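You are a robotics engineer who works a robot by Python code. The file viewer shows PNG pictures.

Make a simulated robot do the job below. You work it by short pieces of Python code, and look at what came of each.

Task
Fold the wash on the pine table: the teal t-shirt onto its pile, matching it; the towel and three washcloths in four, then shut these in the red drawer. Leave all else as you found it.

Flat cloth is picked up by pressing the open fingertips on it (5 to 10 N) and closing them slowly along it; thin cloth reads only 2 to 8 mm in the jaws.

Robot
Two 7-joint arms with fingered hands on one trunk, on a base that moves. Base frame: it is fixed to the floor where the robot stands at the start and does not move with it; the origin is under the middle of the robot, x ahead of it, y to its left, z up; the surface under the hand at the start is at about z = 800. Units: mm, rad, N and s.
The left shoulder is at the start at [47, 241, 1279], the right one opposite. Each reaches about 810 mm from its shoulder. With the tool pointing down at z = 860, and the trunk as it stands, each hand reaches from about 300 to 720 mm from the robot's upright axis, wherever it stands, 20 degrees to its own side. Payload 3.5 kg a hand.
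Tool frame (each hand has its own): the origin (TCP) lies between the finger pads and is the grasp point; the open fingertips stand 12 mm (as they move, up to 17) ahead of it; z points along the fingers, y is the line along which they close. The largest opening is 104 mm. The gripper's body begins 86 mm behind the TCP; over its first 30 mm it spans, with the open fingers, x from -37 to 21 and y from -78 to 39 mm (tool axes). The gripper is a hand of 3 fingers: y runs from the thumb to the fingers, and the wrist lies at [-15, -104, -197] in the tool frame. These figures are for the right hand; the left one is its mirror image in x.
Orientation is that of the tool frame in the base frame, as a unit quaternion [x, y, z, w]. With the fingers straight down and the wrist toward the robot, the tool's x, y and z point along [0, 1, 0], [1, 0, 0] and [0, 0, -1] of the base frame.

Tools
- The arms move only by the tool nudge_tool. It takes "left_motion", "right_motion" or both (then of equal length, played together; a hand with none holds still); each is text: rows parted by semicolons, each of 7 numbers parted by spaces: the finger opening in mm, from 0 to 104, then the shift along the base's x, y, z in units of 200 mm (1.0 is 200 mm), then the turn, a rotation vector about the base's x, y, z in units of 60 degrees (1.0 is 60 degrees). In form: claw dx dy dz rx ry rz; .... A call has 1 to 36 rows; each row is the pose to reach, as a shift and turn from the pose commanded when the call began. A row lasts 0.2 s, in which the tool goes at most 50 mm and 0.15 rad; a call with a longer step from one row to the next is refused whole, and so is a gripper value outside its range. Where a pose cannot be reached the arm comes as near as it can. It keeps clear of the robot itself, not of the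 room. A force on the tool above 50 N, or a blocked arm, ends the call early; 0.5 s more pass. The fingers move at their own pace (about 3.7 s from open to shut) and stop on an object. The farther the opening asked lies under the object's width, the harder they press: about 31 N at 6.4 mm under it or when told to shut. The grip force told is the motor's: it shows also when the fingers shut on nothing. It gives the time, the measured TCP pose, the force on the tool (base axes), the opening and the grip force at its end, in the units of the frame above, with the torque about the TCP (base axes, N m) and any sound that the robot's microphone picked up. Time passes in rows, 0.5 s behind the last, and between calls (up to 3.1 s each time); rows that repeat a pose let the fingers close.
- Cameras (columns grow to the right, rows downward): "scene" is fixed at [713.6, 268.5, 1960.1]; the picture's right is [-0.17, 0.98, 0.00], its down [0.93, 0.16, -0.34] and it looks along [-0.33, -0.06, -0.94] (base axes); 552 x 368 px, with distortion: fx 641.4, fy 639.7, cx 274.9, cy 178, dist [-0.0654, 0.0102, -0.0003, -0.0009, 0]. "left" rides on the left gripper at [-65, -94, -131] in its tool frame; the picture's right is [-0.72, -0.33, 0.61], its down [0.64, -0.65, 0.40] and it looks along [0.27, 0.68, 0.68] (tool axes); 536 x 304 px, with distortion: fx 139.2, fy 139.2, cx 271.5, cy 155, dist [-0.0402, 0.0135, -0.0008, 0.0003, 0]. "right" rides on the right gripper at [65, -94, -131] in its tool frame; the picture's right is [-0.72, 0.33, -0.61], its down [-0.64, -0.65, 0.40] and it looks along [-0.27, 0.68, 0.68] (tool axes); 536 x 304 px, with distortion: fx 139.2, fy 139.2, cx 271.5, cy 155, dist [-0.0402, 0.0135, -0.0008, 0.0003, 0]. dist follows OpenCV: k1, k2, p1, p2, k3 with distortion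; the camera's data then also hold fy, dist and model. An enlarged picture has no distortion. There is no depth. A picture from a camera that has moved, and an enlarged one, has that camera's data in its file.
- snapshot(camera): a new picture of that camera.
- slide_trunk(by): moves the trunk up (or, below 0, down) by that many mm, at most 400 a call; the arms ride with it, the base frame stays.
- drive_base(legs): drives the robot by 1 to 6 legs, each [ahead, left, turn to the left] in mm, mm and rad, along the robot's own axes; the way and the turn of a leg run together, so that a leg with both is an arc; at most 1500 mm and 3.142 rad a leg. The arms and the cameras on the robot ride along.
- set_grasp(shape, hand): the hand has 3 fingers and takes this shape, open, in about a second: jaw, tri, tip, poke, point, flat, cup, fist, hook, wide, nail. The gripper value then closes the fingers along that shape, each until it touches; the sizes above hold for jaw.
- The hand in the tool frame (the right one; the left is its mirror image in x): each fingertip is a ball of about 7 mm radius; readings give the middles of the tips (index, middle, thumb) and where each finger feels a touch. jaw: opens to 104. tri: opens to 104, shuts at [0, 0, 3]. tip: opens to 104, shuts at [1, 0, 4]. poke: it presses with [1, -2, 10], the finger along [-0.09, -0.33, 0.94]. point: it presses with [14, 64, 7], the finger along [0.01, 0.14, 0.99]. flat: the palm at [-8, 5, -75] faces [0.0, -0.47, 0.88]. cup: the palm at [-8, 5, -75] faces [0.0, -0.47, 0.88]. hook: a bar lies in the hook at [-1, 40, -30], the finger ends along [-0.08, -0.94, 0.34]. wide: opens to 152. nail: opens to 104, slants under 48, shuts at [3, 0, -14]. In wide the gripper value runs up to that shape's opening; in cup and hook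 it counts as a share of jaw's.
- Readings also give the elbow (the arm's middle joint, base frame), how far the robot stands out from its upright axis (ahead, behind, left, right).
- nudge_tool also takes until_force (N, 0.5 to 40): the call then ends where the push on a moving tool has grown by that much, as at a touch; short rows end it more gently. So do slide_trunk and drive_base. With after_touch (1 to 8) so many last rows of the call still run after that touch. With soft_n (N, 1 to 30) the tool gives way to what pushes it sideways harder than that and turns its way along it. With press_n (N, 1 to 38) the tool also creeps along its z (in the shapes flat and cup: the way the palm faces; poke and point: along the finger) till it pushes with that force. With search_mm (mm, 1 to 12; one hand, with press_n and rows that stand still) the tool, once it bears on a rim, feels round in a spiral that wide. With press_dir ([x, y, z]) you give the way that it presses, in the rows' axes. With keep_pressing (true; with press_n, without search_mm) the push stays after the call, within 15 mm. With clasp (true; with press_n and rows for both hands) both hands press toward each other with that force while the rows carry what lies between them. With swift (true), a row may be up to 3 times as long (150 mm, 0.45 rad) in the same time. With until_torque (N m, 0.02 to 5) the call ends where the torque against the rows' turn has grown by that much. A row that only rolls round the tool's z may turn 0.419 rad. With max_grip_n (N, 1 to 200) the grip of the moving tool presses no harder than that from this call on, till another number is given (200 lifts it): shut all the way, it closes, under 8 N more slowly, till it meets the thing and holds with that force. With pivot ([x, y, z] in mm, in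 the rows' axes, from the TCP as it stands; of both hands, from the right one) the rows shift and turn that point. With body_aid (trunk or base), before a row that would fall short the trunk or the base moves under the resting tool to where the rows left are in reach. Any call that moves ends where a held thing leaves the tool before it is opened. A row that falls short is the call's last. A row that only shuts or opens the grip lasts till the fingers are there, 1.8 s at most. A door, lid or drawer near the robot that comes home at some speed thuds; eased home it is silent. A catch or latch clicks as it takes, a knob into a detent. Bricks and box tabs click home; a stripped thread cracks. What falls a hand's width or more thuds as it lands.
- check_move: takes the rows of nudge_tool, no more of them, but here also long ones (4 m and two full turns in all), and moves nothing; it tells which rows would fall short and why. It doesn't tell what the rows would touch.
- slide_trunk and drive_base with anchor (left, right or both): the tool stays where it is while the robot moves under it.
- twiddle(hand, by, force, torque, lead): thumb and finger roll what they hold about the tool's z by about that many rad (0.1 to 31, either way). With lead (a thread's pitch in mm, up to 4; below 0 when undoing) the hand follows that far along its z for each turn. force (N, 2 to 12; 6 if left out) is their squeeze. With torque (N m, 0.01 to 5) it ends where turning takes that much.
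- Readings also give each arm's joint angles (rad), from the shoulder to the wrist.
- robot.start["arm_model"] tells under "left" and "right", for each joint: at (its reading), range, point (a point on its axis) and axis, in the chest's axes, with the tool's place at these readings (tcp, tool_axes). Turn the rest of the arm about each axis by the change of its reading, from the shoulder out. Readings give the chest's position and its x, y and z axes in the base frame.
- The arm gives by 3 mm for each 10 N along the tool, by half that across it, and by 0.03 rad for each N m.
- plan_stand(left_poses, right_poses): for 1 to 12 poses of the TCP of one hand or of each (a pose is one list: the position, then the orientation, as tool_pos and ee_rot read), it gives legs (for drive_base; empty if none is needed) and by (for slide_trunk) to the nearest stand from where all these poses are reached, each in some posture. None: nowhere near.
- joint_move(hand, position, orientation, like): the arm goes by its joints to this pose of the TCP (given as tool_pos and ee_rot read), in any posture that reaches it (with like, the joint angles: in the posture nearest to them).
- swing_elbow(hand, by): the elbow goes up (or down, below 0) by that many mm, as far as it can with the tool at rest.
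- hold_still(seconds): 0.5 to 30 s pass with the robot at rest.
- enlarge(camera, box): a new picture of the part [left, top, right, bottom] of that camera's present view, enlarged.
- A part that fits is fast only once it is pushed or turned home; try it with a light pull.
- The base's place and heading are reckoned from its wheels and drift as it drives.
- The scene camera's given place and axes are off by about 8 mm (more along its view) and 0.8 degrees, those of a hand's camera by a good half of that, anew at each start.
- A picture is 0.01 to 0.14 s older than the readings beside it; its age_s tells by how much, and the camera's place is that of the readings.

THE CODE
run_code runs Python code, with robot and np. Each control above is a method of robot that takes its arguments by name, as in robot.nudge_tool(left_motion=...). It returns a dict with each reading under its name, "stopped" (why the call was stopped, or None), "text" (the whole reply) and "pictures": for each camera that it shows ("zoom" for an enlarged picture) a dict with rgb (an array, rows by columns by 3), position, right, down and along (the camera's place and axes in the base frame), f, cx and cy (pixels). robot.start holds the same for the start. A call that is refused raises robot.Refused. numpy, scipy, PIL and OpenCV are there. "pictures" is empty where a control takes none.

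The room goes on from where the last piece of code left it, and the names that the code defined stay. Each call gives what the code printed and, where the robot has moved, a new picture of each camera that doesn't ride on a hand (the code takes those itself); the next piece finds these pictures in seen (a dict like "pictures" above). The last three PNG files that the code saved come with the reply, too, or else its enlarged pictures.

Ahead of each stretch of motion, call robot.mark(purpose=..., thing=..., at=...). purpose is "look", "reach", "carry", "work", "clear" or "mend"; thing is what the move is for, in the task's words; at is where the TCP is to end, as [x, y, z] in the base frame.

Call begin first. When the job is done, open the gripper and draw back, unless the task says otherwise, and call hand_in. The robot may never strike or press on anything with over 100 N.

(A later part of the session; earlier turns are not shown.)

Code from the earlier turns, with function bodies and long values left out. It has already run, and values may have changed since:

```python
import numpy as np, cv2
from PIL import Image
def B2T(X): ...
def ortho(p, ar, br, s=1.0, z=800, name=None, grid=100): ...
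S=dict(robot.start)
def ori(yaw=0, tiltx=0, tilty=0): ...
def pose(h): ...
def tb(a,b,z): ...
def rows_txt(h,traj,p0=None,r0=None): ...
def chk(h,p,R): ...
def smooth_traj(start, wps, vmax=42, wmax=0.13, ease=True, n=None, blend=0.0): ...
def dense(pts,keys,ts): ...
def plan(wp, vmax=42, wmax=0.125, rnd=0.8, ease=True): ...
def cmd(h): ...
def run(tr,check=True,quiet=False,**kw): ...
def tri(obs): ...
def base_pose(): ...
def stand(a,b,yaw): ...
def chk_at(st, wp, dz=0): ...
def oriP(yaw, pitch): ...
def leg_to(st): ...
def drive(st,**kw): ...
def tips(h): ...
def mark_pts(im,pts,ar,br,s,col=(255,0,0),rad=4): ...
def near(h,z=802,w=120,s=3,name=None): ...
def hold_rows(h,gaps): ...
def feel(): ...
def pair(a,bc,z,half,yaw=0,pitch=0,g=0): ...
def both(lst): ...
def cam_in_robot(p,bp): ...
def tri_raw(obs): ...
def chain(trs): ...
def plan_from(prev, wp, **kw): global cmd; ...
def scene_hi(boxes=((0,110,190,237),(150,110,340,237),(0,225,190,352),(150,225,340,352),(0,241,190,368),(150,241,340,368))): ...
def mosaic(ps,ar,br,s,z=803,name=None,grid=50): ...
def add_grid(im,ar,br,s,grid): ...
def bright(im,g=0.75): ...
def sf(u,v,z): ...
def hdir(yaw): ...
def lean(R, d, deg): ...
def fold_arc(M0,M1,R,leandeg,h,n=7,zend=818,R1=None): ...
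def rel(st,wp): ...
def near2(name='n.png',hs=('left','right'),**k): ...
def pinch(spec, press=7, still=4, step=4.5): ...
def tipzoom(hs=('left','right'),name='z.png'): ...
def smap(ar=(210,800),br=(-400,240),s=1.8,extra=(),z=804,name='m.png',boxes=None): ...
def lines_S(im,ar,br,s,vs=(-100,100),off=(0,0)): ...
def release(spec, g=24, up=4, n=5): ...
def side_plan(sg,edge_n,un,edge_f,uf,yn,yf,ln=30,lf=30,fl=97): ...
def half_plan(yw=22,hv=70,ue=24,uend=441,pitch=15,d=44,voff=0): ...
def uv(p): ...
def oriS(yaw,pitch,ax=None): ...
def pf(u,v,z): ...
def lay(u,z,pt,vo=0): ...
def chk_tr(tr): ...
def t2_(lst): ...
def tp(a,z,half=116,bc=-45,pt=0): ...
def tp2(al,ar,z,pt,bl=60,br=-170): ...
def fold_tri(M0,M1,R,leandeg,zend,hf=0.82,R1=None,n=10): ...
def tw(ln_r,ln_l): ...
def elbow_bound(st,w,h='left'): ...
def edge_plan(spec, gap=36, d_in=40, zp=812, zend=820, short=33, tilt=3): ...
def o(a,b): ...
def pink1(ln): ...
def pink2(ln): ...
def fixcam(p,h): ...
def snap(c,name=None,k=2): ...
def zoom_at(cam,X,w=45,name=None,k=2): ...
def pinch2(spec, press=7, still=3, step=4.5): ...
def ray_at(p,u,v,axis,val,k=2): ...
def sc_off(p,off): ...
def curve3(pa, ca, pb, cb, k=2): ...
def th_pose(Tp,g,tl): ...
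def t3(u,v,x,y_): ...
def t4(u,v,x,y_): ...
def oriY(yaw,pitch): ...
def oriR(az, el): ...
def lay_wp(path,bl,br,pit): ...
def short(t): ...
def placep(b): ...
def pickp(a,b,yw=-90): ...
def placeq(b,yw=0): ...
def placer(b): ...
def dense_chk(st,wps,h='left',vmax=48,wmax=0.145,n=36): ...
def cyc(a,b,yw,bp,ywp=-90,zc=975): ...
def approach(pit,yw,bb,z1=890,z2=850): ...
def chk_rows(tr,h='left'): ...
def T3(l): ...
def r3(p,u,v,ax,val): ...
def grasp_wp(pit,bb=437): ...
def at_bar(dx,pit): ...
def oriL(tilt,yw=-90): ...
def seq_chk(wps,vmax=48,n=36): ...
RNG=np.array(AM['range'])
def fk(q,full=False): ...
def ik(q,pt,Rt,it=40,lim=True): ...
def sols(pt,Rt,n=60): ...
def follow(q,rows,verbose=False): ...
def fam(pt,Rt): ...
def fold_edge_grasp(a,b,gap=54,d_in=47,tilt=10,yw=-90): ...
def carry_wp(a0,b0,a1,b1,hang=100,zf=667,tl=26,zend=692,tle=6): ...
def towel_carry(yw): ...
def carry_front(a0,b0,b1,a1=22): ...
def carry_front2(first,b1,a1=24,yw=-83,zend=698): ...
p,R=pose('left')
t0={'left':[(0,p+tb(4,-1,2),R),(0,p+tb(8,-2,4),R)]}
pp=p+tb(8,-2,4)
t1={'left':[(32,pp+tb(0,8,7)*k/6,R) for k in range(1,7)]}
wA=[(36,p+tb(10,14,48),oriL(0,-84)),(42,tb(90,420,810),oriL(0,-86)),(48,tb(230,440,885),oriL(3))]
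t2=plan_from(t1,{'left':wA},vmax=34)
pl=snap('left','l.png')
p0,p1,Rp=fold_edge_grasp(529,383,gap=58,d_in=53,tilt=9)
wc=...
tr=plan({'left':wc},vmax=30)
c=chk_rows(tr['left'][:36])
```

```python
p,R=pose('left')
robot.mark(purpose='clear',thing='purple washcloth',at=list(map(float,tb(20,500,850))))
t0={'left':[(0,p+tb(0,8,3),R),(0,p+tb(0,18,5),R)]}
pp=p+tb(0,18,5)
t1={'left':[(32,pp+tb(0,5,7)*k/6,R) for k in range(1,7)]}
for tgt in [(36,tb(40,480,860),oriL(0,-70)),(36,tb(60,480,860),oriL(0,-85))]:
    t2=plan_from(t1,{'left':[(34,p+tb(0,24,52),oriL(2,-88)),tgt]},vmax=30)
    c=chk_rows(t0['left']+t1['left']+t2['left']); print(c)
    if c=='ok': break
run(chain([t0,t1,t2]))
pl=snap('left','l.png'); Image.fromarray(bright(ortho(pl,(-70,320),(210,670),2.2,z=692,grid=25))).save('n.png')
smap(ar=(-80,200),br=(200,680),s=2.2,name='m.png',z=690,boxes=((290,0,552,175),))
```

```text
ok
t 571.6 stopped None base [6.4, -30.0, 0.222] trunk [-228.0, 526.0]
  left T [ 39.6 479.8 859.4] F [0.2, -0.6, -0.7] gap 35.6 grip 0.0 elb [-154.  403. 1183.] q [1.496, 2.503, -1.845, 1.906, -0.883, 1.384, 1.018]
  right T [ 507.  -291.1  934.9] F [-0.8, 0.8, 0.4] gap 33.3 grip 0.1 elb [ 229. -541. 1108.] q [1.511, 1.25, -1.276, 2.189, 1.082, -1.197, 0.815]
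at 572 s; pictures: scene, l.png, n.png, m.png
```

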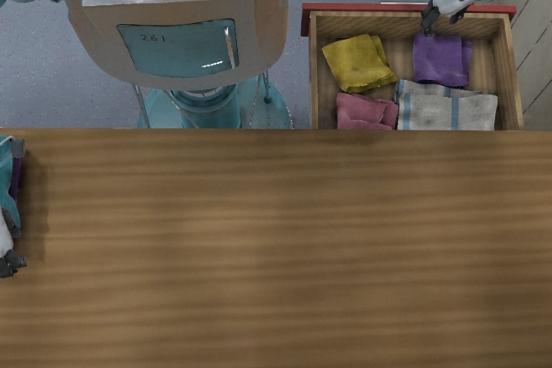

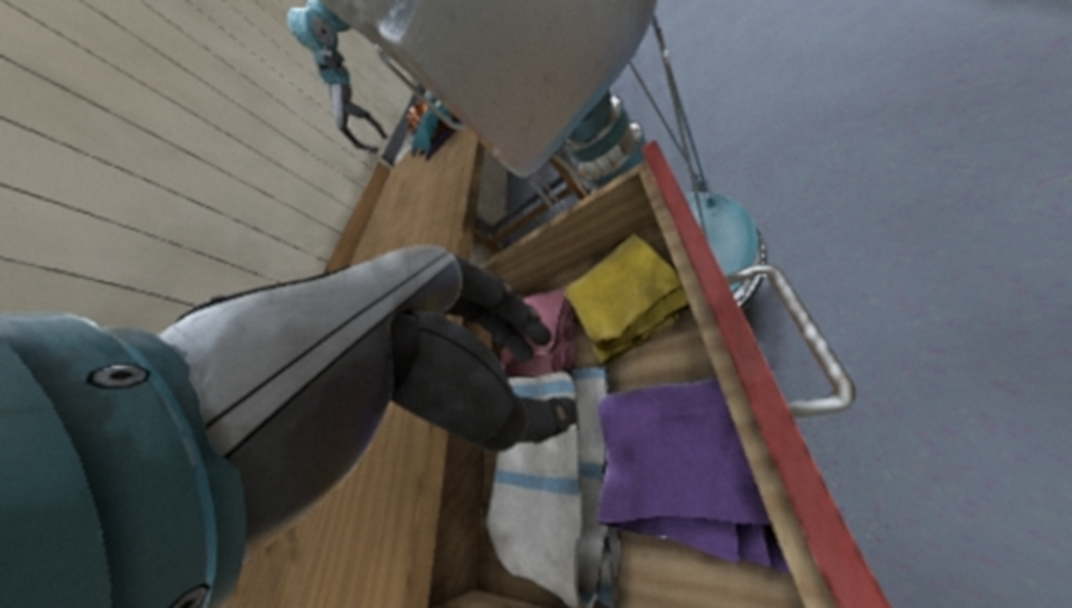

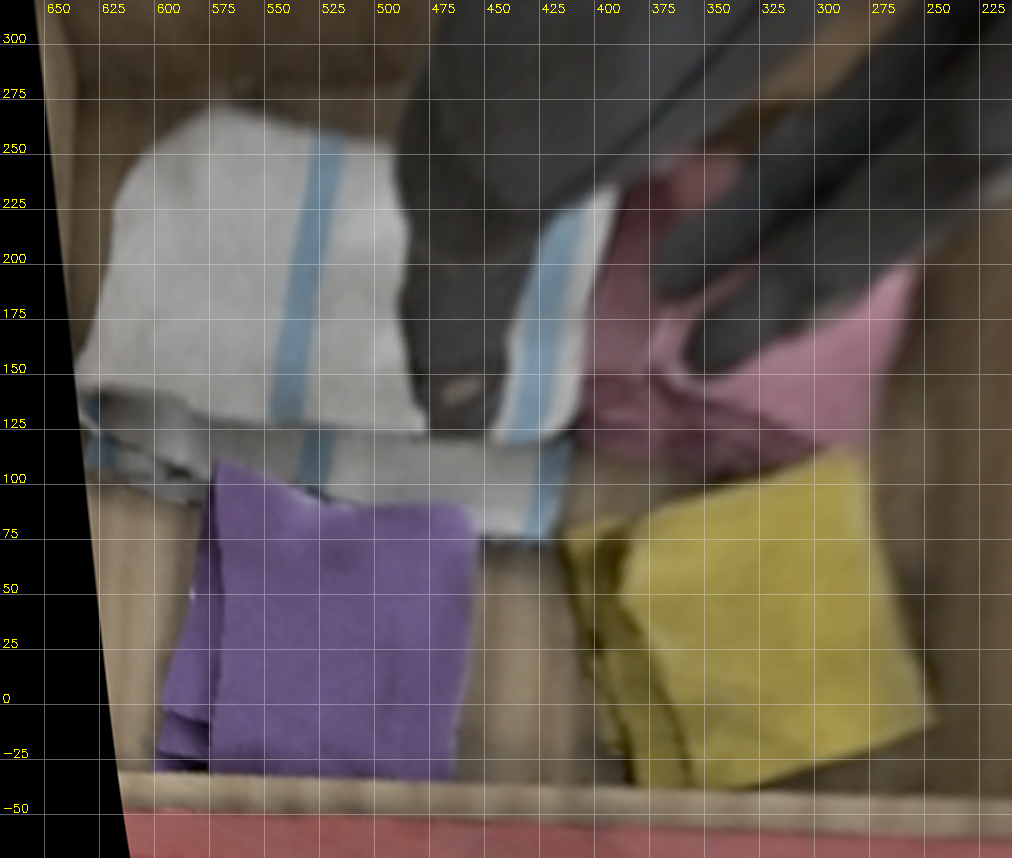

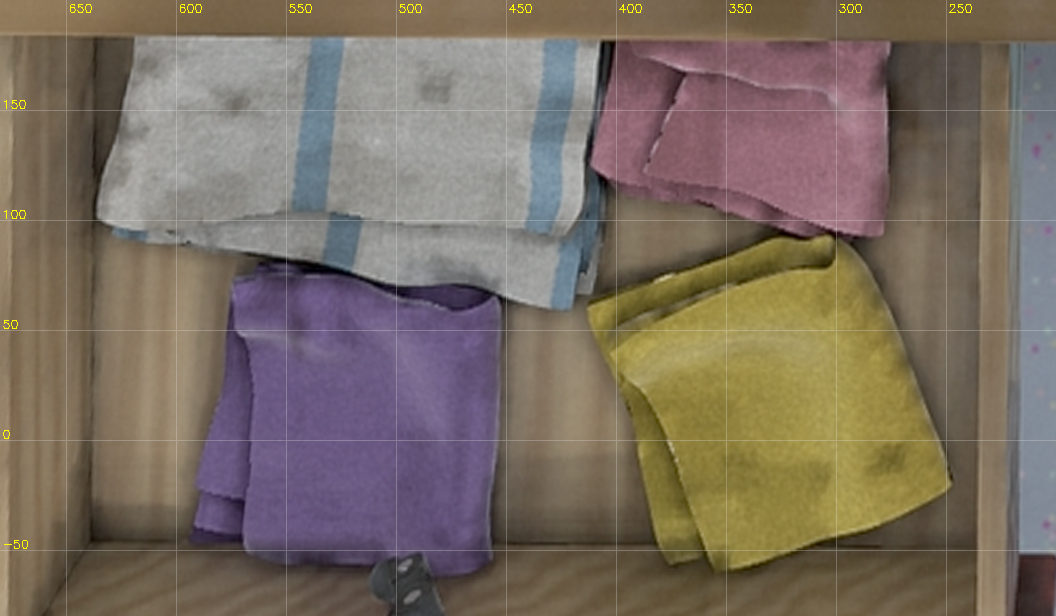

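```python
zs=zoom_at('scene',tb(90,340,690),w=62,name='s.png')
zs2=zoom_at('scene',tb(80,530,690),w=62,name='s2.png')
zl=zoom_at('left',tb(110,430,690),w=120,name='l.png')
```

```text
at 572 s; pictures: s.png, s2.png, l.png
```

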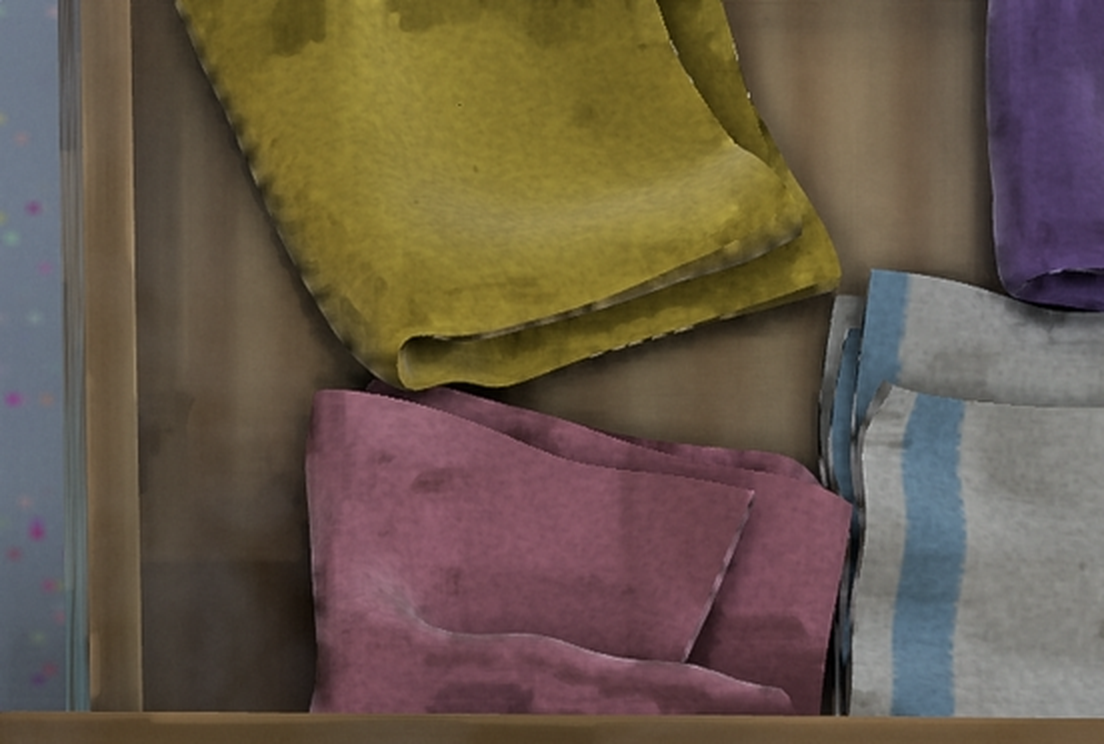

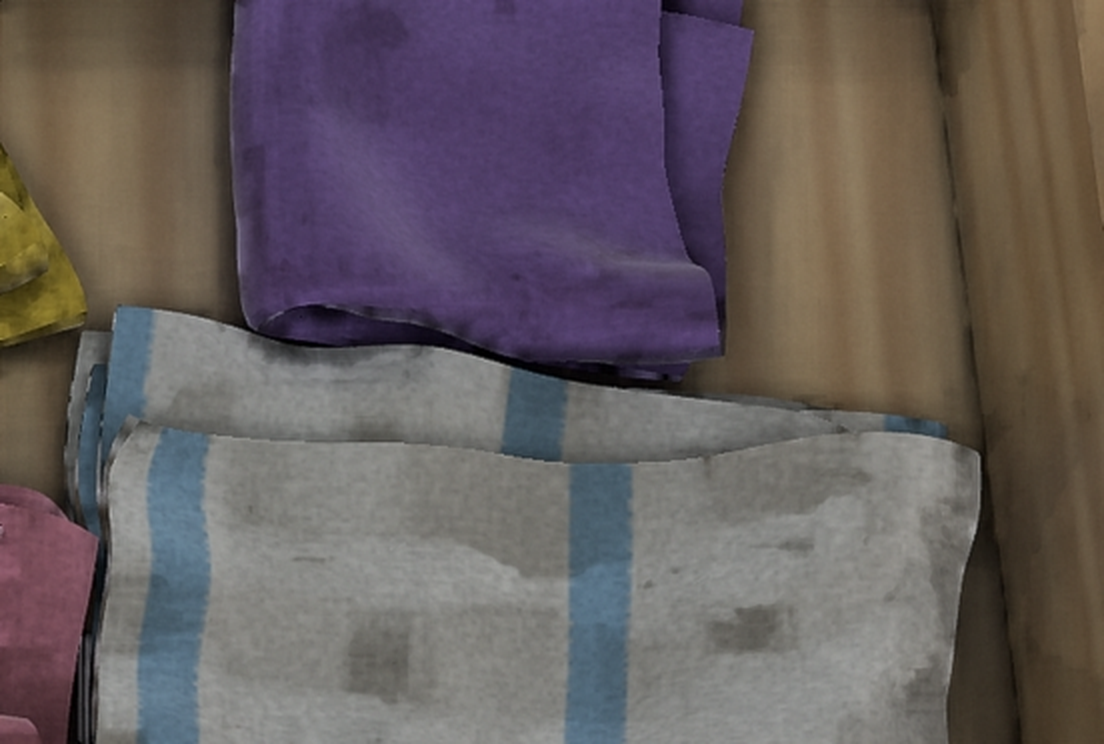

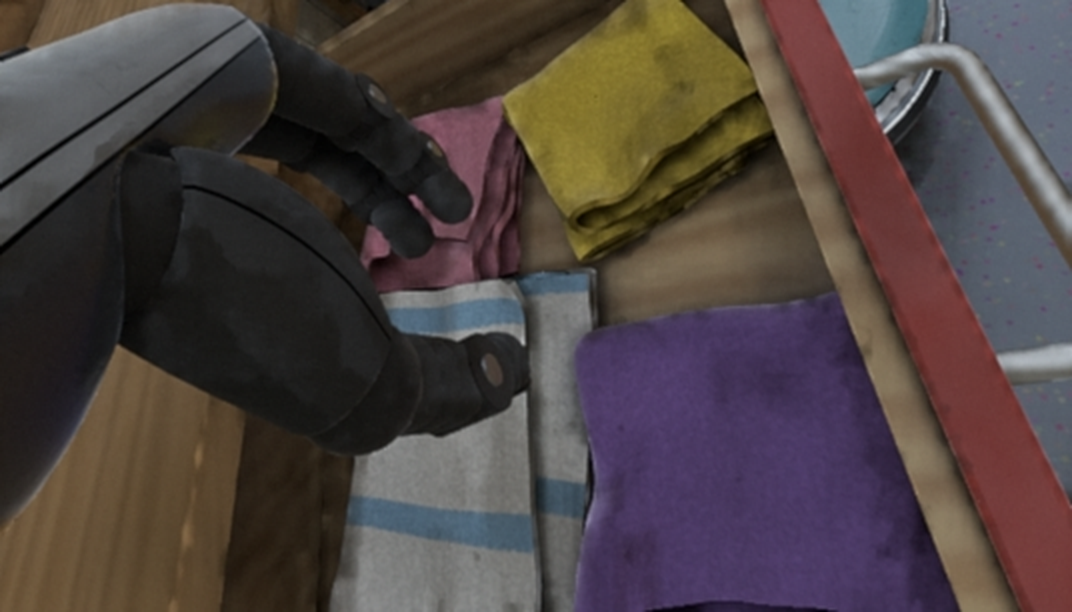

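```python
p=snap('scene','sc.png'); pl=snap('left','l.png'); pr=snap('right','r.png')
print(RNG)
```

```text
[[-1.15192  2.96706]
 [-0.40143  2.56563]
 [-2.56563  2.56563]
 [ 0.03491  2.51327]
 [-2.86234  2.86234]
 [-2.00713  2.00713]
 [-3.00197  3.00197]]
at 572 s; pictures: sc.png, l.png, r.png
```

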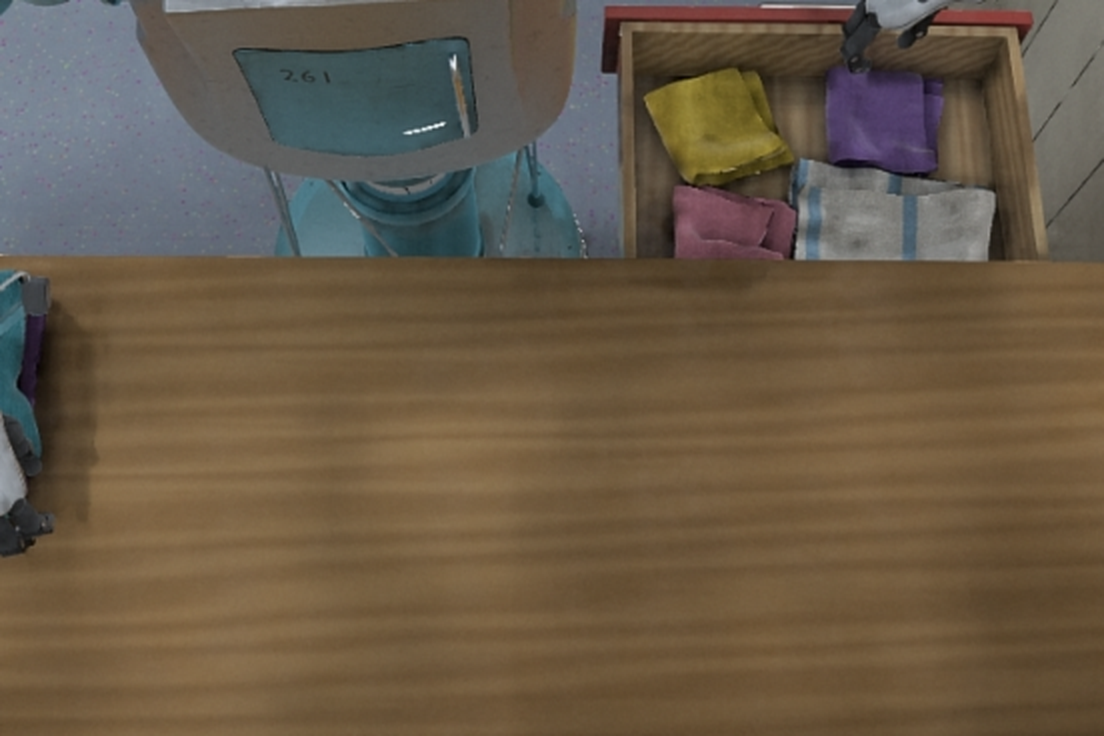

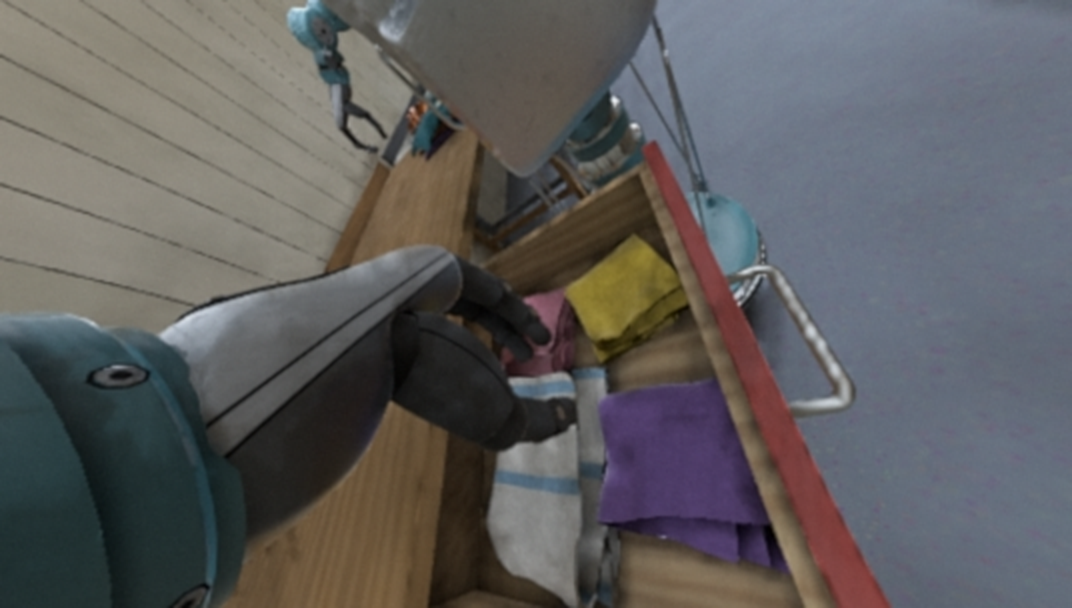

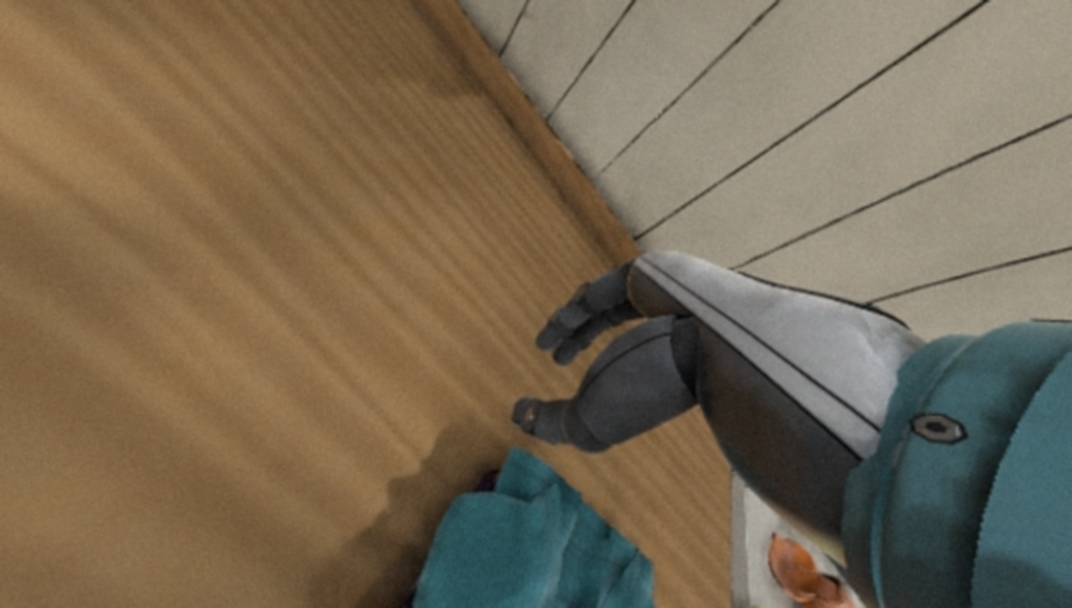

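```python
for nm,(u,v) in dict(barR=(772,274),barL=(846,398),barM=(806,326)).items(): print(nm,ray_at(pl,u,v,2,711))
for nm,(u,v) in dict(panelRtopOuter=(657,143),panelLtop=(888,606),mid=(775,378)).items(): print(nm,ray_at(pl,u,v,2,769))
print('scene bar',ray_at(p,762,6,2,711),ray_at(p,848,7,2,711),'panel',ray_at(p,606,7,2,769),ray_at(p,1032,13,2,769))
pos,Rr,P,Ax=fk(np.array(S['left_joint angles']),True)
print(np.round(B2T(P)))
def oriP(yw,ln): return lean(ori(yw),-hdir(0),ln)
import itertools,time
t0=time.time()
res=[]
for yw0,l0,yw1,l1 in [(-70,0,-70,25),(-70,15,-70,25),(-70,25,-70,25),(-90,15,-90,25),(-90,25,-90,25),(-45,10,-45,25),(-45,25,-45,25),(-20,10,-20,25),(0,0,0,20),(0,15,0,25),(-110,20,-90,25),(-70,0,-20,25),(-70,10,0,30)]:
    wps=[(20,tb(-110,460,840),oriP((yw0-70)/2,l0/2)),(10,tb(-155,440,790),oriP(yw0,l0)),(10,tb(-155,440,700),oriP(yw0,l0)),(10,tb(205,440,700),oriP(yw1,l1))]
    print(yw0,l0,yw1,l1,seq_chk(wps))
print(time.time()-t0)
```

```text
barR [-111.5  393.8  711. ]
barL [-106.8  504.1  711. ]
barM [-110.9  447.9  711. ]
panelRtopOuter [-80.2 209.5 769. ]
panelLtop [-66.3 593.1 769. ]
mid [-71.2 493.8 769. ]
scene bar [-129.4  385.9  711. ] [-128.8  485.9  711. ] panel [-86.5 202.4 769. ] [-82.7 675.5 769. ]
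[[  77.  144. 1130.]
 [  74.  211. 1130.]
 [   2.  262. 1150.]
 [-154.  403. 1183.]
 [-111.  476. 1143.]
 [  19.  583. 1056.]
 [  30.  552. 1012.]]
-70 0 -70 25 (15, 'ok')
-70 15 -70 25 (15, 'row 6, 7, 8 (row 6: joint 2, 3 at its end (1 is at the shoulder); short by 15.0 mm and 0.0 rad; another postur')
-70 25 -70 25 (15, 'row 5, 6, 7, 8, 9 (row 5: joint 2, 3 at its end (1 is at the shoulder); short by 8.0 mm and 0.035 rad; another')
-90 15 -90 25 (15, 'ok')
-90 25 -90 25 (15, 'row 7, 8 (row 7: joint 2, 3 at its end (1 is at the shoulder); short by 41.0 mm and 0.0 rad; another posture o')
-45 10 -45 25 (15, 'row 5, 6, 7, 8, 9, 10 (row 5: joint 2, 3 at its end (1 is at the shoulder); short by 10.0 mm and 0.035 rad; an')
-45 25 -45 25 (15, 'row 5, 6, 7, 8, 9, 10, 11 (row 5: joint 2, 3 at its end (1 is at the shoulder); short by 23.0 mm and 0.105 rad')
-20 10 -20 25 (16, 'row 5, 6, 7, 8, 9, 10, 11, 12, 13, 14, 15, 16 (row 5: joint 2, 3 at its end (1 is at the shoulder); short by 9')
0 0 0 20 (18, 'row 7, 8, 9, 10, 11, 12, 13, 14, 15, 16, 17, 18 (row 7: joint 2, 3 at its end (1 is at the shoulder); short by')
0 15 0 25 (18, 'row 6, 7, 8, 9, 10, 11, 12, 13, 14, 15, 16, 17, 18 (row 6: joint 2, 3 at its end (1 is at the shoulder); short')
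-110 20 -90 25 (16, 'ok')
-70 0 -20 25 (15, 'ok')
-70 10 0 30 (16, 'row 7, 8, 9, 10, 11, 12, 13, 14, 15, 16 (row 7: joint 2, 3 at its end (1 is at the shoulder); short by 30.0 mm')
1.625521183013916
at 572 s; pictures: scene
```

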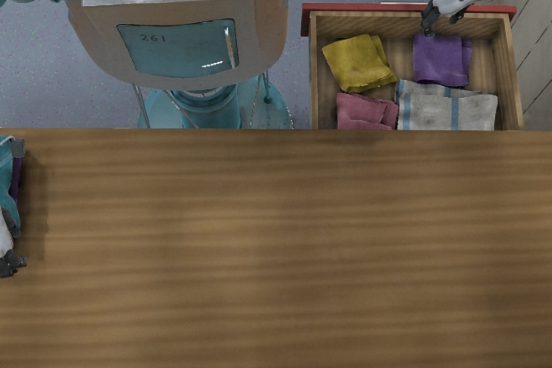

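```python
def mk(yw0,l0,yw1,l1,b=452,g=30):
    reach=plan({'left':[(g,tb(-120,b+10,835),oriP((yw0*2-70)/3,l0*0.6)),(g,tb(-160,b,780),oriP(yw0,l0)),(g,tb(-156,b,693),oriP(yw0,l0))]},vmax=42)
    steps=np.array([10,12,16,22,27,30,30,30,30,30,28,24,19,14,9]); A=-156+np.cumsum(steps)
    fr=(A+156)/(A[-1]+156)
    push=[(g,tb(a,b,693),oriP(yw0+(yw1-yw0)*f,l0+(l1-l0)*f)) for a,f in zip(A,fr)]
    last=[(g,tb(A[-1]+d,b,693),oriP(yw1,l1)) for d in (10,20,30,40)]
    return reach['left'],push,last
for v in [(-70,0,-70,20),(-80,5,-80,20),(-80,10,-80,20),(-90,10,-90,20),(-90,15,-90,20),(-90,20,-90,20),(-100,20,-90,20)]:
    re,pu,la=mk(*v); print(v,len(re),len(pu),np.round(B2T(pu[-1][1])),chk_rows(re+pu+la))
re,pu,la=mk(-80,5,-80,20)
Q,w=follow(np.array(S['left_joint angles']),re+pu+la,True)
```

```text
(-70, 0, -70, 20) 9 15 [175. 452. 693.] ok
(-80, 5, -80, 20) 9 15 [175. 452. 693.] ok
(-80, 10, -80, 20) 9 15 [175. 452. 693.] ok
(-90, 10, -90, 20) 9 15 [175. 452. 693.] ok
(-90, 15, -90, 20) 9 15 [175. 452. 693.] ok
(-90, 20, -90, 20) 9 15 [175. 452. 693.] ok
(-100, 20, -90, 20) 9 15 [175. 452. 693.] ok
[ 18. 477. 856.] [ 1.5   2.55 -1.87  1.9  -0.9   1.41  0.95] [-163.  392. 1183.] 0.0
[-21. 473. 850.] [ 1.4   2.57 -1.95  1.86 -0.85  1.37  0.75] [-161.  387. 1204.] 0.037
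[-60. 469. 844.] [ 1.28  2.57 -2.06  1.81 -0.75  1.3   0.51] [-152.  386. 1230.] 0.032
[-98. 464. 837.] [ 1.22  2.57 -2.17  1.74 -0.69  1.27  0.31] [-148.  385. 1240.] 0.013
[-130.  459.  819.] [ 1.27  2.57 -2.28  1.66 -0.71  1.27  0.18] [-155.  383. 1228.] 0.002
[-151.  454.  787.] [ 1.37  2.55 -2.38  1.57 -0.75  1.25  0.1 ] [-163.  385. 1202.] 0.0
[-158.  452.  751.] [ 1.49  2.52 -2.48  1.48 -0.78  1.22  0.07] [-166.  391. 1171.] 0.0
[-157.  452.  711.] [ 1.65  2.5  -2.57  1.39 -0.84  1.21  0.08] [-167.  394. 1134.] 0.002
[-156.  452.  693.] [ 1.74  2.53 -2.57  1.34 -0.93  1.25  0.11] [-172.  387. 1111.] 0.002
[-146.  452.  693.] [ 1.74  2.52 -2.56  1.36 -0.92  1.24  0.13] [-171.  388. 1112.] 0.0
[-134.  452.  693.] [ 1.74  2.51 -2.55  1.39 -0.92  1.22  0.15] [-169.  390. 1113.] 0.0
[-118.  452.  693.] [ 1.73  2.5  -2.54  1.43 -0.92  1.21  0.18] [-168.  393. 1114.] 0.0
[-96. 452. 693.] [ 1.73  2.49 -2.53  1.48 -0.91  1.19  0.22] [-165.  397. 1114.] 0.0
[-69. 452. 693.] [ 1.74  2.47 -2.51  1.53 -0.91  1.16  0.27] [-160.  402. 1113.] 0.0
[-39. 452. 693.] [ 1.75  2.44 -2.5   1.58 -0.9   1.13  0.32] [-154.  409. 1111.] 0.0
[ -9. 452. 693.] [ 1.77  2.41 -2.49  1.62 -0.89  1.1   0.37] [-148.  416. 1107.] 0.0
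[ 21. 452. 693.] [ 1.79  2.37 -2.48  1.65 -0.89  1.07  0.42] [-140.  424. 1103.] 0.0
[ 51. 452. 693.] [ 1.82  2.34 -2.48  1.67 -0.88  1.04  0.47] [-131.  432. 1097.] 0.0
[ 81. 452. 693.] [ 1.85  2.29 -2.48  1.69 -0.87  1.02  0.51] [-120.  440. 1091.] 0.0
[109. 452. 693.] [ 1.89  2.25 -2.49  1.69 -0.87  0.99  0.55] [-109.  448. 1085.] 0.0
[133. 452. 693.] [ 1.93  2.21 -2.51  1.69 -0.86  0.97  0.58] [ -98.  455. 1079.] 0.0
[152. 452. 693.] [ 1.97  2.18 -2.53  1.69 -0.85  0.95  0.6 ] [ -89.  460. 1075.] 0.0
[166. 452. 693.] [ 1.99  2.16 -2.54  1.69 -0.85  0.94  0.61] [ -82.  464. 1072.] 0.0
[175. 452. 693.] [ 2.01  2.14 -2.55  1.68 -0.84  0.93  0.62] [ -77.  466. 1070.] 0.0
[185. 452. 693.] [ 2.03  2.12 -2.57  1.68 -0.84  0.92  0.64] [ -70.  470. 1069.] 0.0
[195. 452. 693.] [ 2.06  2.1  -2.57  1.67 -0.84  0.91  0.66] [ -63.  474. 1067.] 0.036
[205. 452. 693.] [ 2.08  2.07 -2.57  1.67 -0.83  0.9   0.67] [ -56.  477. 1067.] 0.078
[215. 452. 693.] [ 2.08  2.03 -2.57  1.66 -0.8   0.88  0.67] [ -46.  483. 1070.] 0.124
at 572 s; pictures: scene
```

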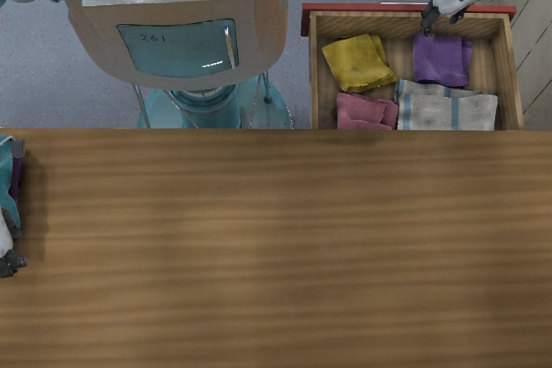

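```python
re,pu,la=mk(-90,18,-90,18,b=456,g=35)
print(chk_rows(re+pu+la))
robot.mark(purpose='reach',thing='red drawer',at=[float(x) for x in re[-1][1]])
r=run({'left':re})
print(r['left_joint angles'])
pl2=snap('left','l.png'); p2=snap('scene','sc.png')
```

```text
ok
t 573.9 stopped None base [6.4, -30.0, 0.222] trunk [-228.0, 526.0]
  left T [-155.6  456.3  692.6] F [0.2, 0.7, -0.6] gap 35.6 grip 0.0 elb [-176.  377. 1095.] q [1.812, 2.564, -2.557, 1.211, -0.901, 1.354, -0.258]
  right T [ 506.8 -291.3  935.1] F [-0.8, 0.6, 0.1] gap 33.3 grip 0.1 elb [ 228. -542. 1108.] q [1.511, 1.251, -1.276, 2.189, 1.082, -1.197, 0.815]
[1.812, 2.564, -2.557, 1.211, -0.901, 1.354, -0.258]
at 574 s; pictures: scene, l.png, sc.png
```

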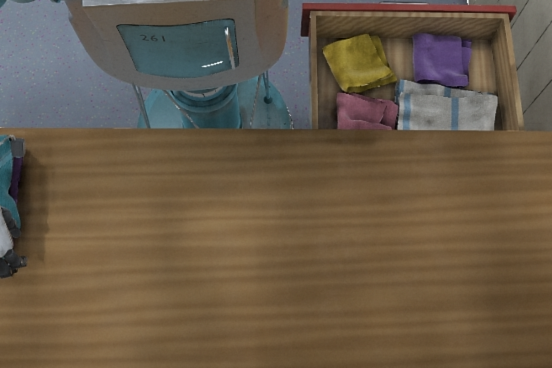

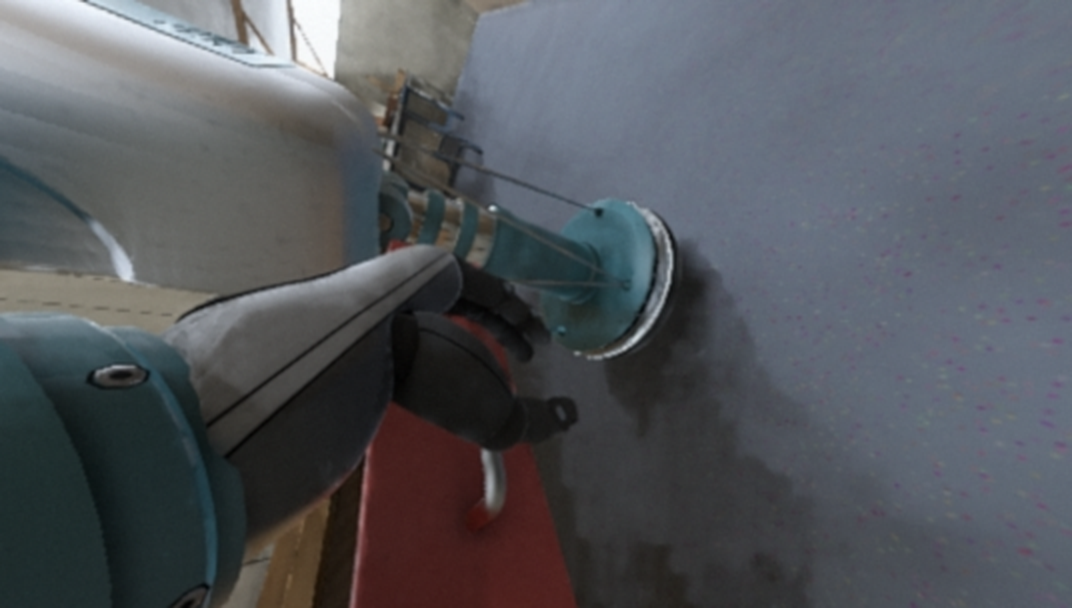

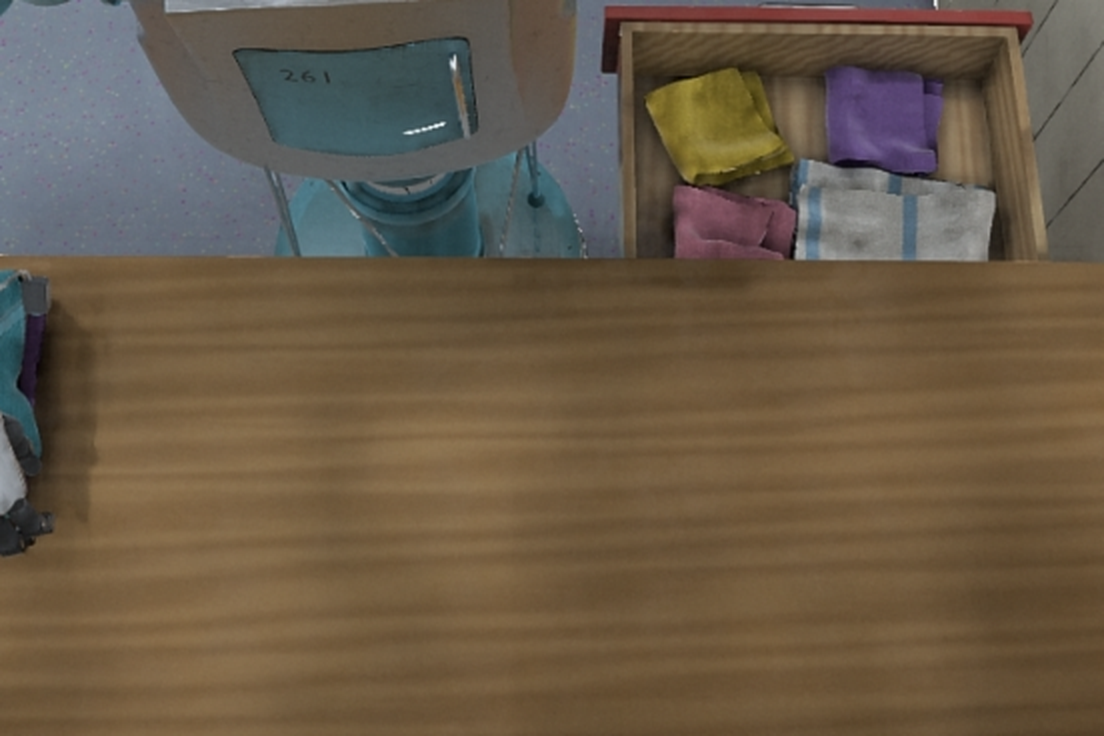

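```python
print(t2_([(pl,845,400),(pl2,495,503)]))
print(ray_at(pl2,495,503,2,711), ray_at(pl2,492,455,2,711), ray_at(pl2,478,517,2,711))
print(np.round(B2T(np.array(tips('left'))),1))
g=35;b=456;Rp=oriP(-90,18)
steps=np.array([11,12,15,21,26,29,30,30,30,30,29,26,21,16,10]); A=-156+np.cumsum(steps); print(A)
pu=[(g,tb(a,b,693),Rp) for a in A]
la=[(g,tb(A[-1]+d,b,693),Rp) for d in range(5,50,5)]
print(chk_rows(pu+la))
```

```text
(array([-104.7,  506.7,  715.8]), [0.9, 0.9])
[-95.3 505.2 711. ] [-103.3  481.5  711. ] [-69.8 504.  711. ]
[[-160.1  430.8  685.9]
 [-143.6  431.4  692.4]
 [-154.9  482.2  690.1]]
[-145 -133 -118  -97  -71  -42  -12   18   48   78  107  133  154  170
  180]
ok
at 574 s; pictures: scene
```

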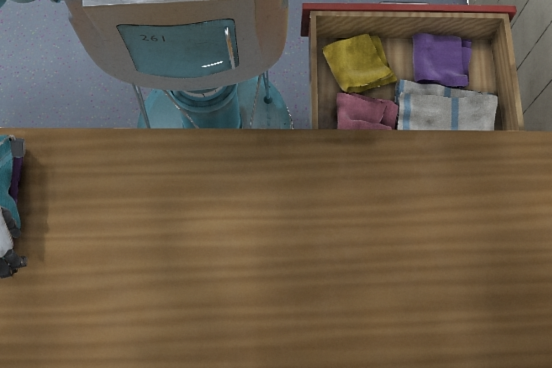

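```python
robot.mark(purpose='work',thing='red drawer',at=[float(x) for x in tb(208,b,693)])
r=run({'left':pu})
Fa=B2T(np.array(r['left_contact_force'])); print('F table',np.round(Fa,1))
if not r['stopped'] and abs(Fa[0])<7:
    la=[(g,tb(A[-1]+d,b,693),Rp) for d in range(5,50,5)]
    r=run({'left':la},until_force=8)
    print('F table',np.round(B2T(np.array(r['left_contact_force'])),1))
print(r['text'])
pl3=snap('left','l.png'); p3=snap('scene','sc.png')
```

```text
t 577.4 stopped None base [6.4, -30.0, 0.222] trunk [-228.0, 526.0]
  left T [178.8 455.1 692.8] F [-2.4, -0.6, -2.6] gap 35.6 grip 0.0 elb [ -44.  487. 1089.] q [1.916, 2.0, -2.525, 1.686, -0.843, 0.92, 0.565]
  right T [ 506.7 -291.2  935.1] F [-0.8, 1.3, 0.3] gap 33.3 grip 0.1 elb [ 228. -542. 1107.] q [1.515, 1.251, -1.272, 2.19, 1.086, -1.201, 0.815]
F table [-2.5 -0.2 -2.6]
t 579.7 stopped stopped in row 9 (left hand): the force on the tool changed by as much as was asked; the commanded pose now lies on the row's line, as far along as the tool got base [6.5, -30.0, 0.222] trunk [-227.0, 527.0]
  left T [209.4 455.4 692. ] F [-4.2, -0.7, -1.2] gap 35.6 grip 0.1 elb [  -8.  500. 1095.] q [1.908, 1.871, -2.566, 1.642, -0.705, 0.864, 0.531]
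  right T [ 506.6 -291.3  935.2] F [-0.3, 0.9, 0.5] gap 33.3 grip 0.0 elb [ 228. -542. 1108.] q [1.513, 1.251, -1.274, 2.19, 1.084, -1.199, 0.815]
F table [-4.3  0.  -1.2]
time: 579.7
left_tool_pos: [127.1, 484.8, 692.0]
left_ee_rot: [0.984, 0.084, 0.156, -0.009]
left_contact_force: [-4.2, -0.7, -1.2]
left_torque: [-0.14, -0.07, -0.23]
left_finger_gap: 35.6
left_grip_force: 0.1
left_shape: jaw
left_fingertips: [[-6.4, 25.4, 4.9], [11.0, 23.7, 3.8], [0.0, -25.9, 2.6]]
left_touch: [-, [17.8, 41.3, -13.4], -]
left_joint angles: [1.908, 1.871, -2.566, 1.642, -0.705, 0.864, 0.531]
left_elbow: [-95.0, 491.0, 1095.0]
right_tool_pos: [549.5, -198.9, 935.2]
right_ee_rot: [0.554, 0.832, 0.0, 0.001]
right_contact_force: [-0.3, 0.9, 0.5]
right_torque: [-0.15, 0.0, -0.09]
right_finger_gap: 33.3
right_grip_force: 0.0
right_shape: jaw
right_fingertips: [[5.8, 23.9, 4.2], [-10.2, 23.9, 3.3], [0.2, -24.1, 3.7]]
right_joint angles: [1.513, 1.251, -1.274, 2.19, 1.084, -1.199, 0.815]
right_elbow: [319.0, -494.0, 1108.0]
left joints allow a turn about the tool's z of: [2.793, -2.793]
trunk travel left (down, up): [-227.0, 527.0]
robot x, y, heading: [6.5, -30.0, 0.222]
stands out: [560.0, 240.0, 650.0, 590.0]
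chest position: [69.9, -18.3, 1133.4]
chest axes: [[0.9576, 0.2142, -0.1925], [-0.2183, 0.9759, 0.0], [0.1879, 0.0421, 0.9813]]
heard: thud
stopped in row 9 (left hand): the force on the tool changed by as much as was asked; the commanded pose now lies on the row's line, as far along as the tool got
at 580 s; pictures: scene, l.png, sc.png
```

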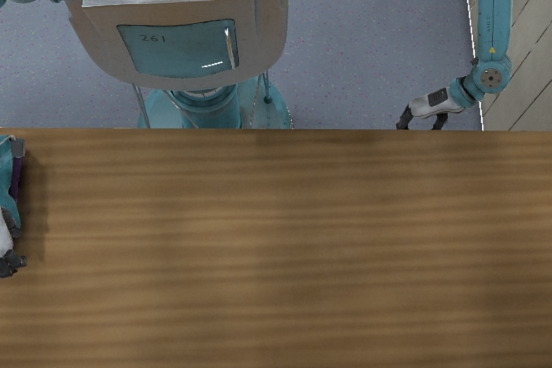

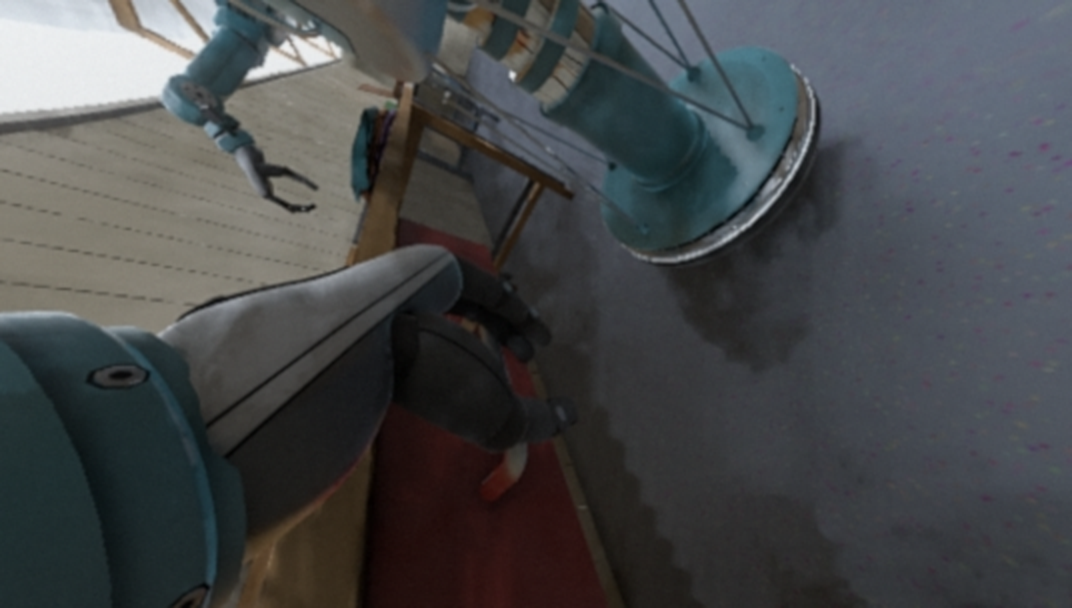

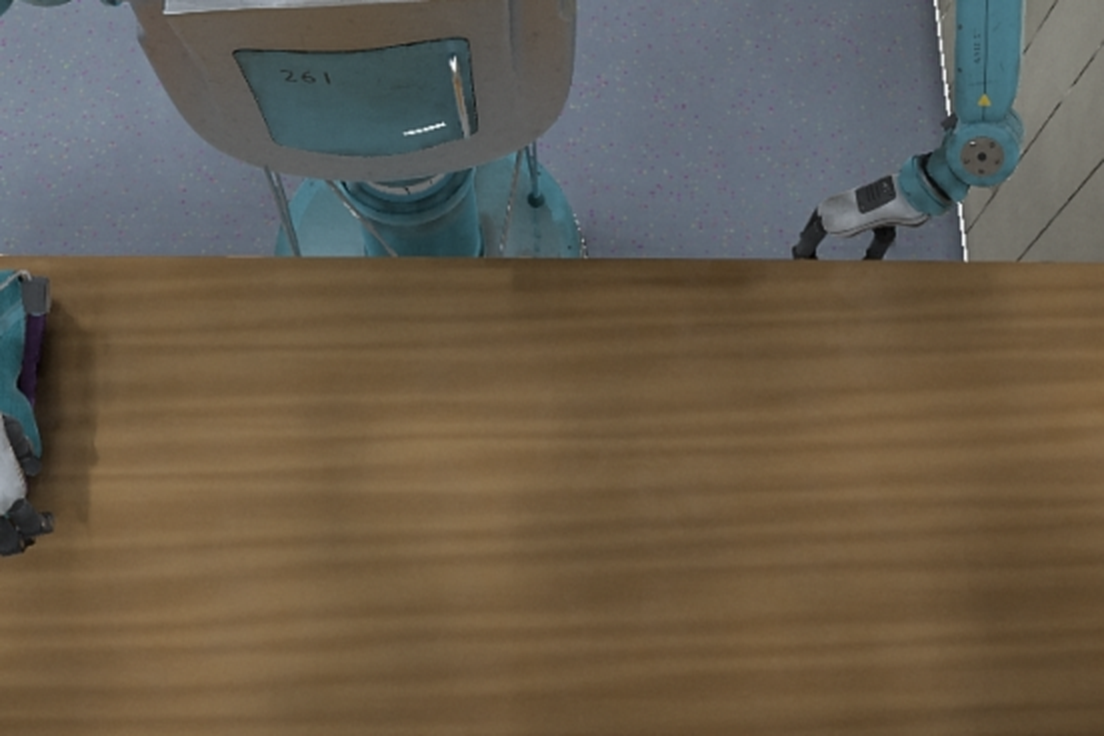

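```python
from PIL import Image
def enl(cam,box,name,gain=2.0,k=2):
    z=robot.enlarge(camera=cam,box=box)['pictures']['zoom']; im=np.clip((z['rgb']/255.)**0.6*255*gain/1.6,0,255).astype(np.uint8)
    Image.fromarray(im).resize((im.shape[1]*k,im.shape[0]*k),Image.BICUBIC).save(name); return z
z1=enl('left',[150,180,370,304],'z1.png'); z2=enl('left',[160,40,340,160],'z2.png')
print('handle root',ray_at(pl3,490,491,2,711),'bottom edge',ray_at(pl3,595,570,2,653),'top edge',ray_at(pl3,362,590,2,769))
```

```text
handle root [270.7 497.1 711. ] bottom edge [274.8 547.7 653. ] top edge [293.5 520.5 769. ]
at 580 s; pictures: z1.png, z2.png
```

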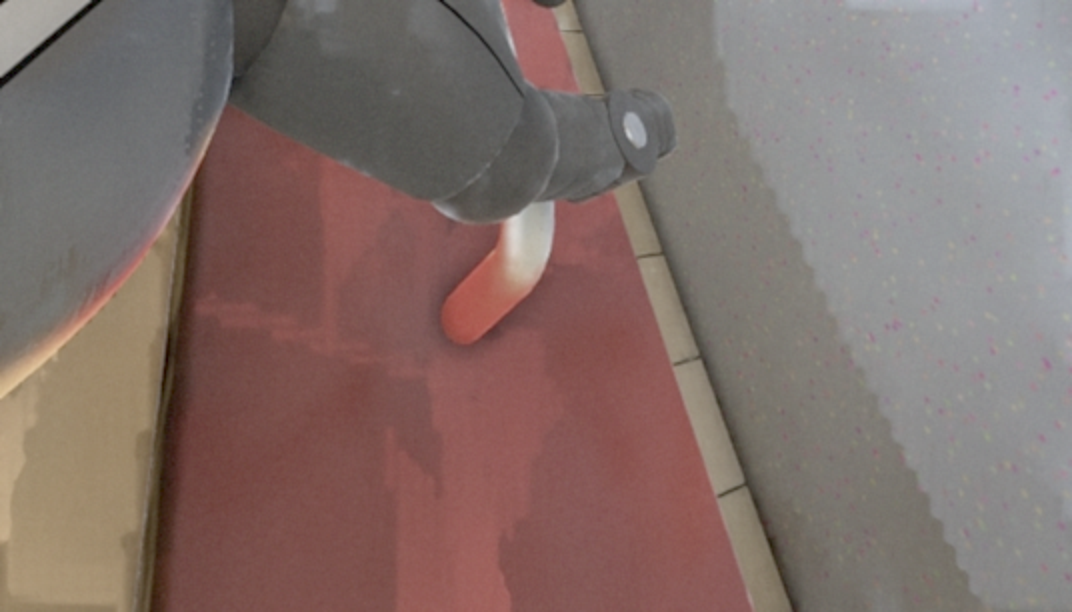

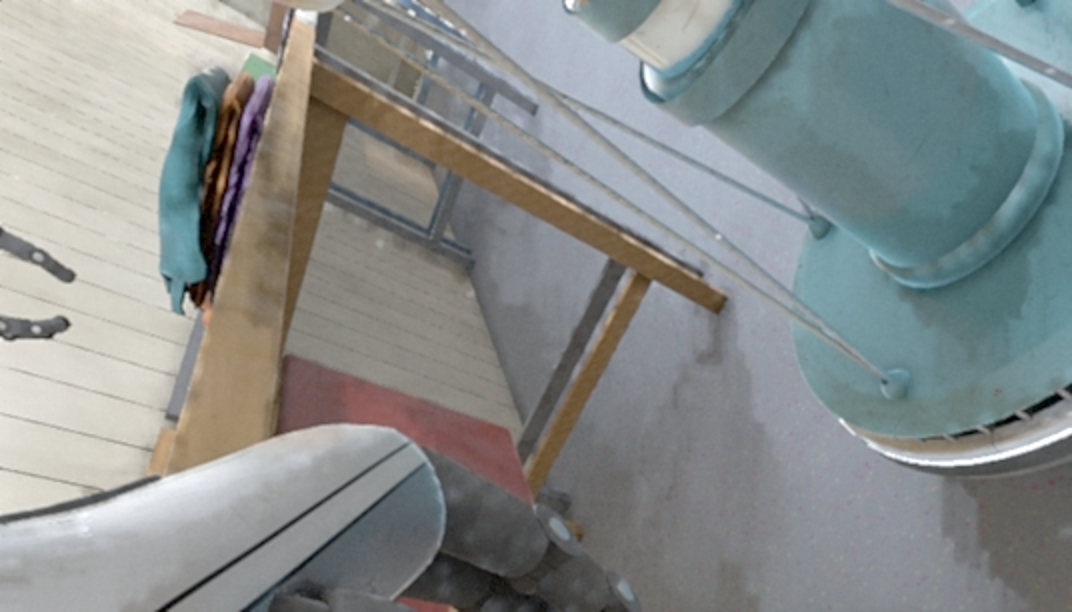

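```python
pR,RR=pose('right')
tr=plan({'left':[(45,tb(165,456,697),Rp),(62,tb(100,460,745),Rp)],'right':[(45,pR+tb(-15,0,20),RR),(62,pR+tb(-60,0,45),RR)]},vmax=30)
robot.mark(purpose='clear',thing='red drawer',at=[float(x) for x in tr['left'][-1][1]])
r=run(tr)
print([l for l in r['text'].split('\n') if 'heard' in l or 'touch' in l])
pl4=snap('left','l.png'); pr4=snap('right','r.png')
z1=enl('left',[170,100,440,304],'z1.png')
```

```text
t 581.6 stopped None base [6.4, -30.0, 0.222] trunk [-227.0, 527.0]
  left T [101.6 461.2 746.7] F [0.3, 0.7, -0.6] gap 61.7 grip 0.1 elb [-103.  456. 1144.] q [1.569, 2.231, -2.229, 1.824, -0.796, 1.007, 0.442]
  right T [ 446.8 -291.3  980.1] F [-0.3, 1.0, 0.5] gap 61.1 grip 0.1 elb [ 194. -556. 1124.] q [1.578, 1.379, -1.161, 2.407, 1.225, -1.323, 0.876]
[]
at 582 s; pictures: scene, l.png, r.png, z1.png
```

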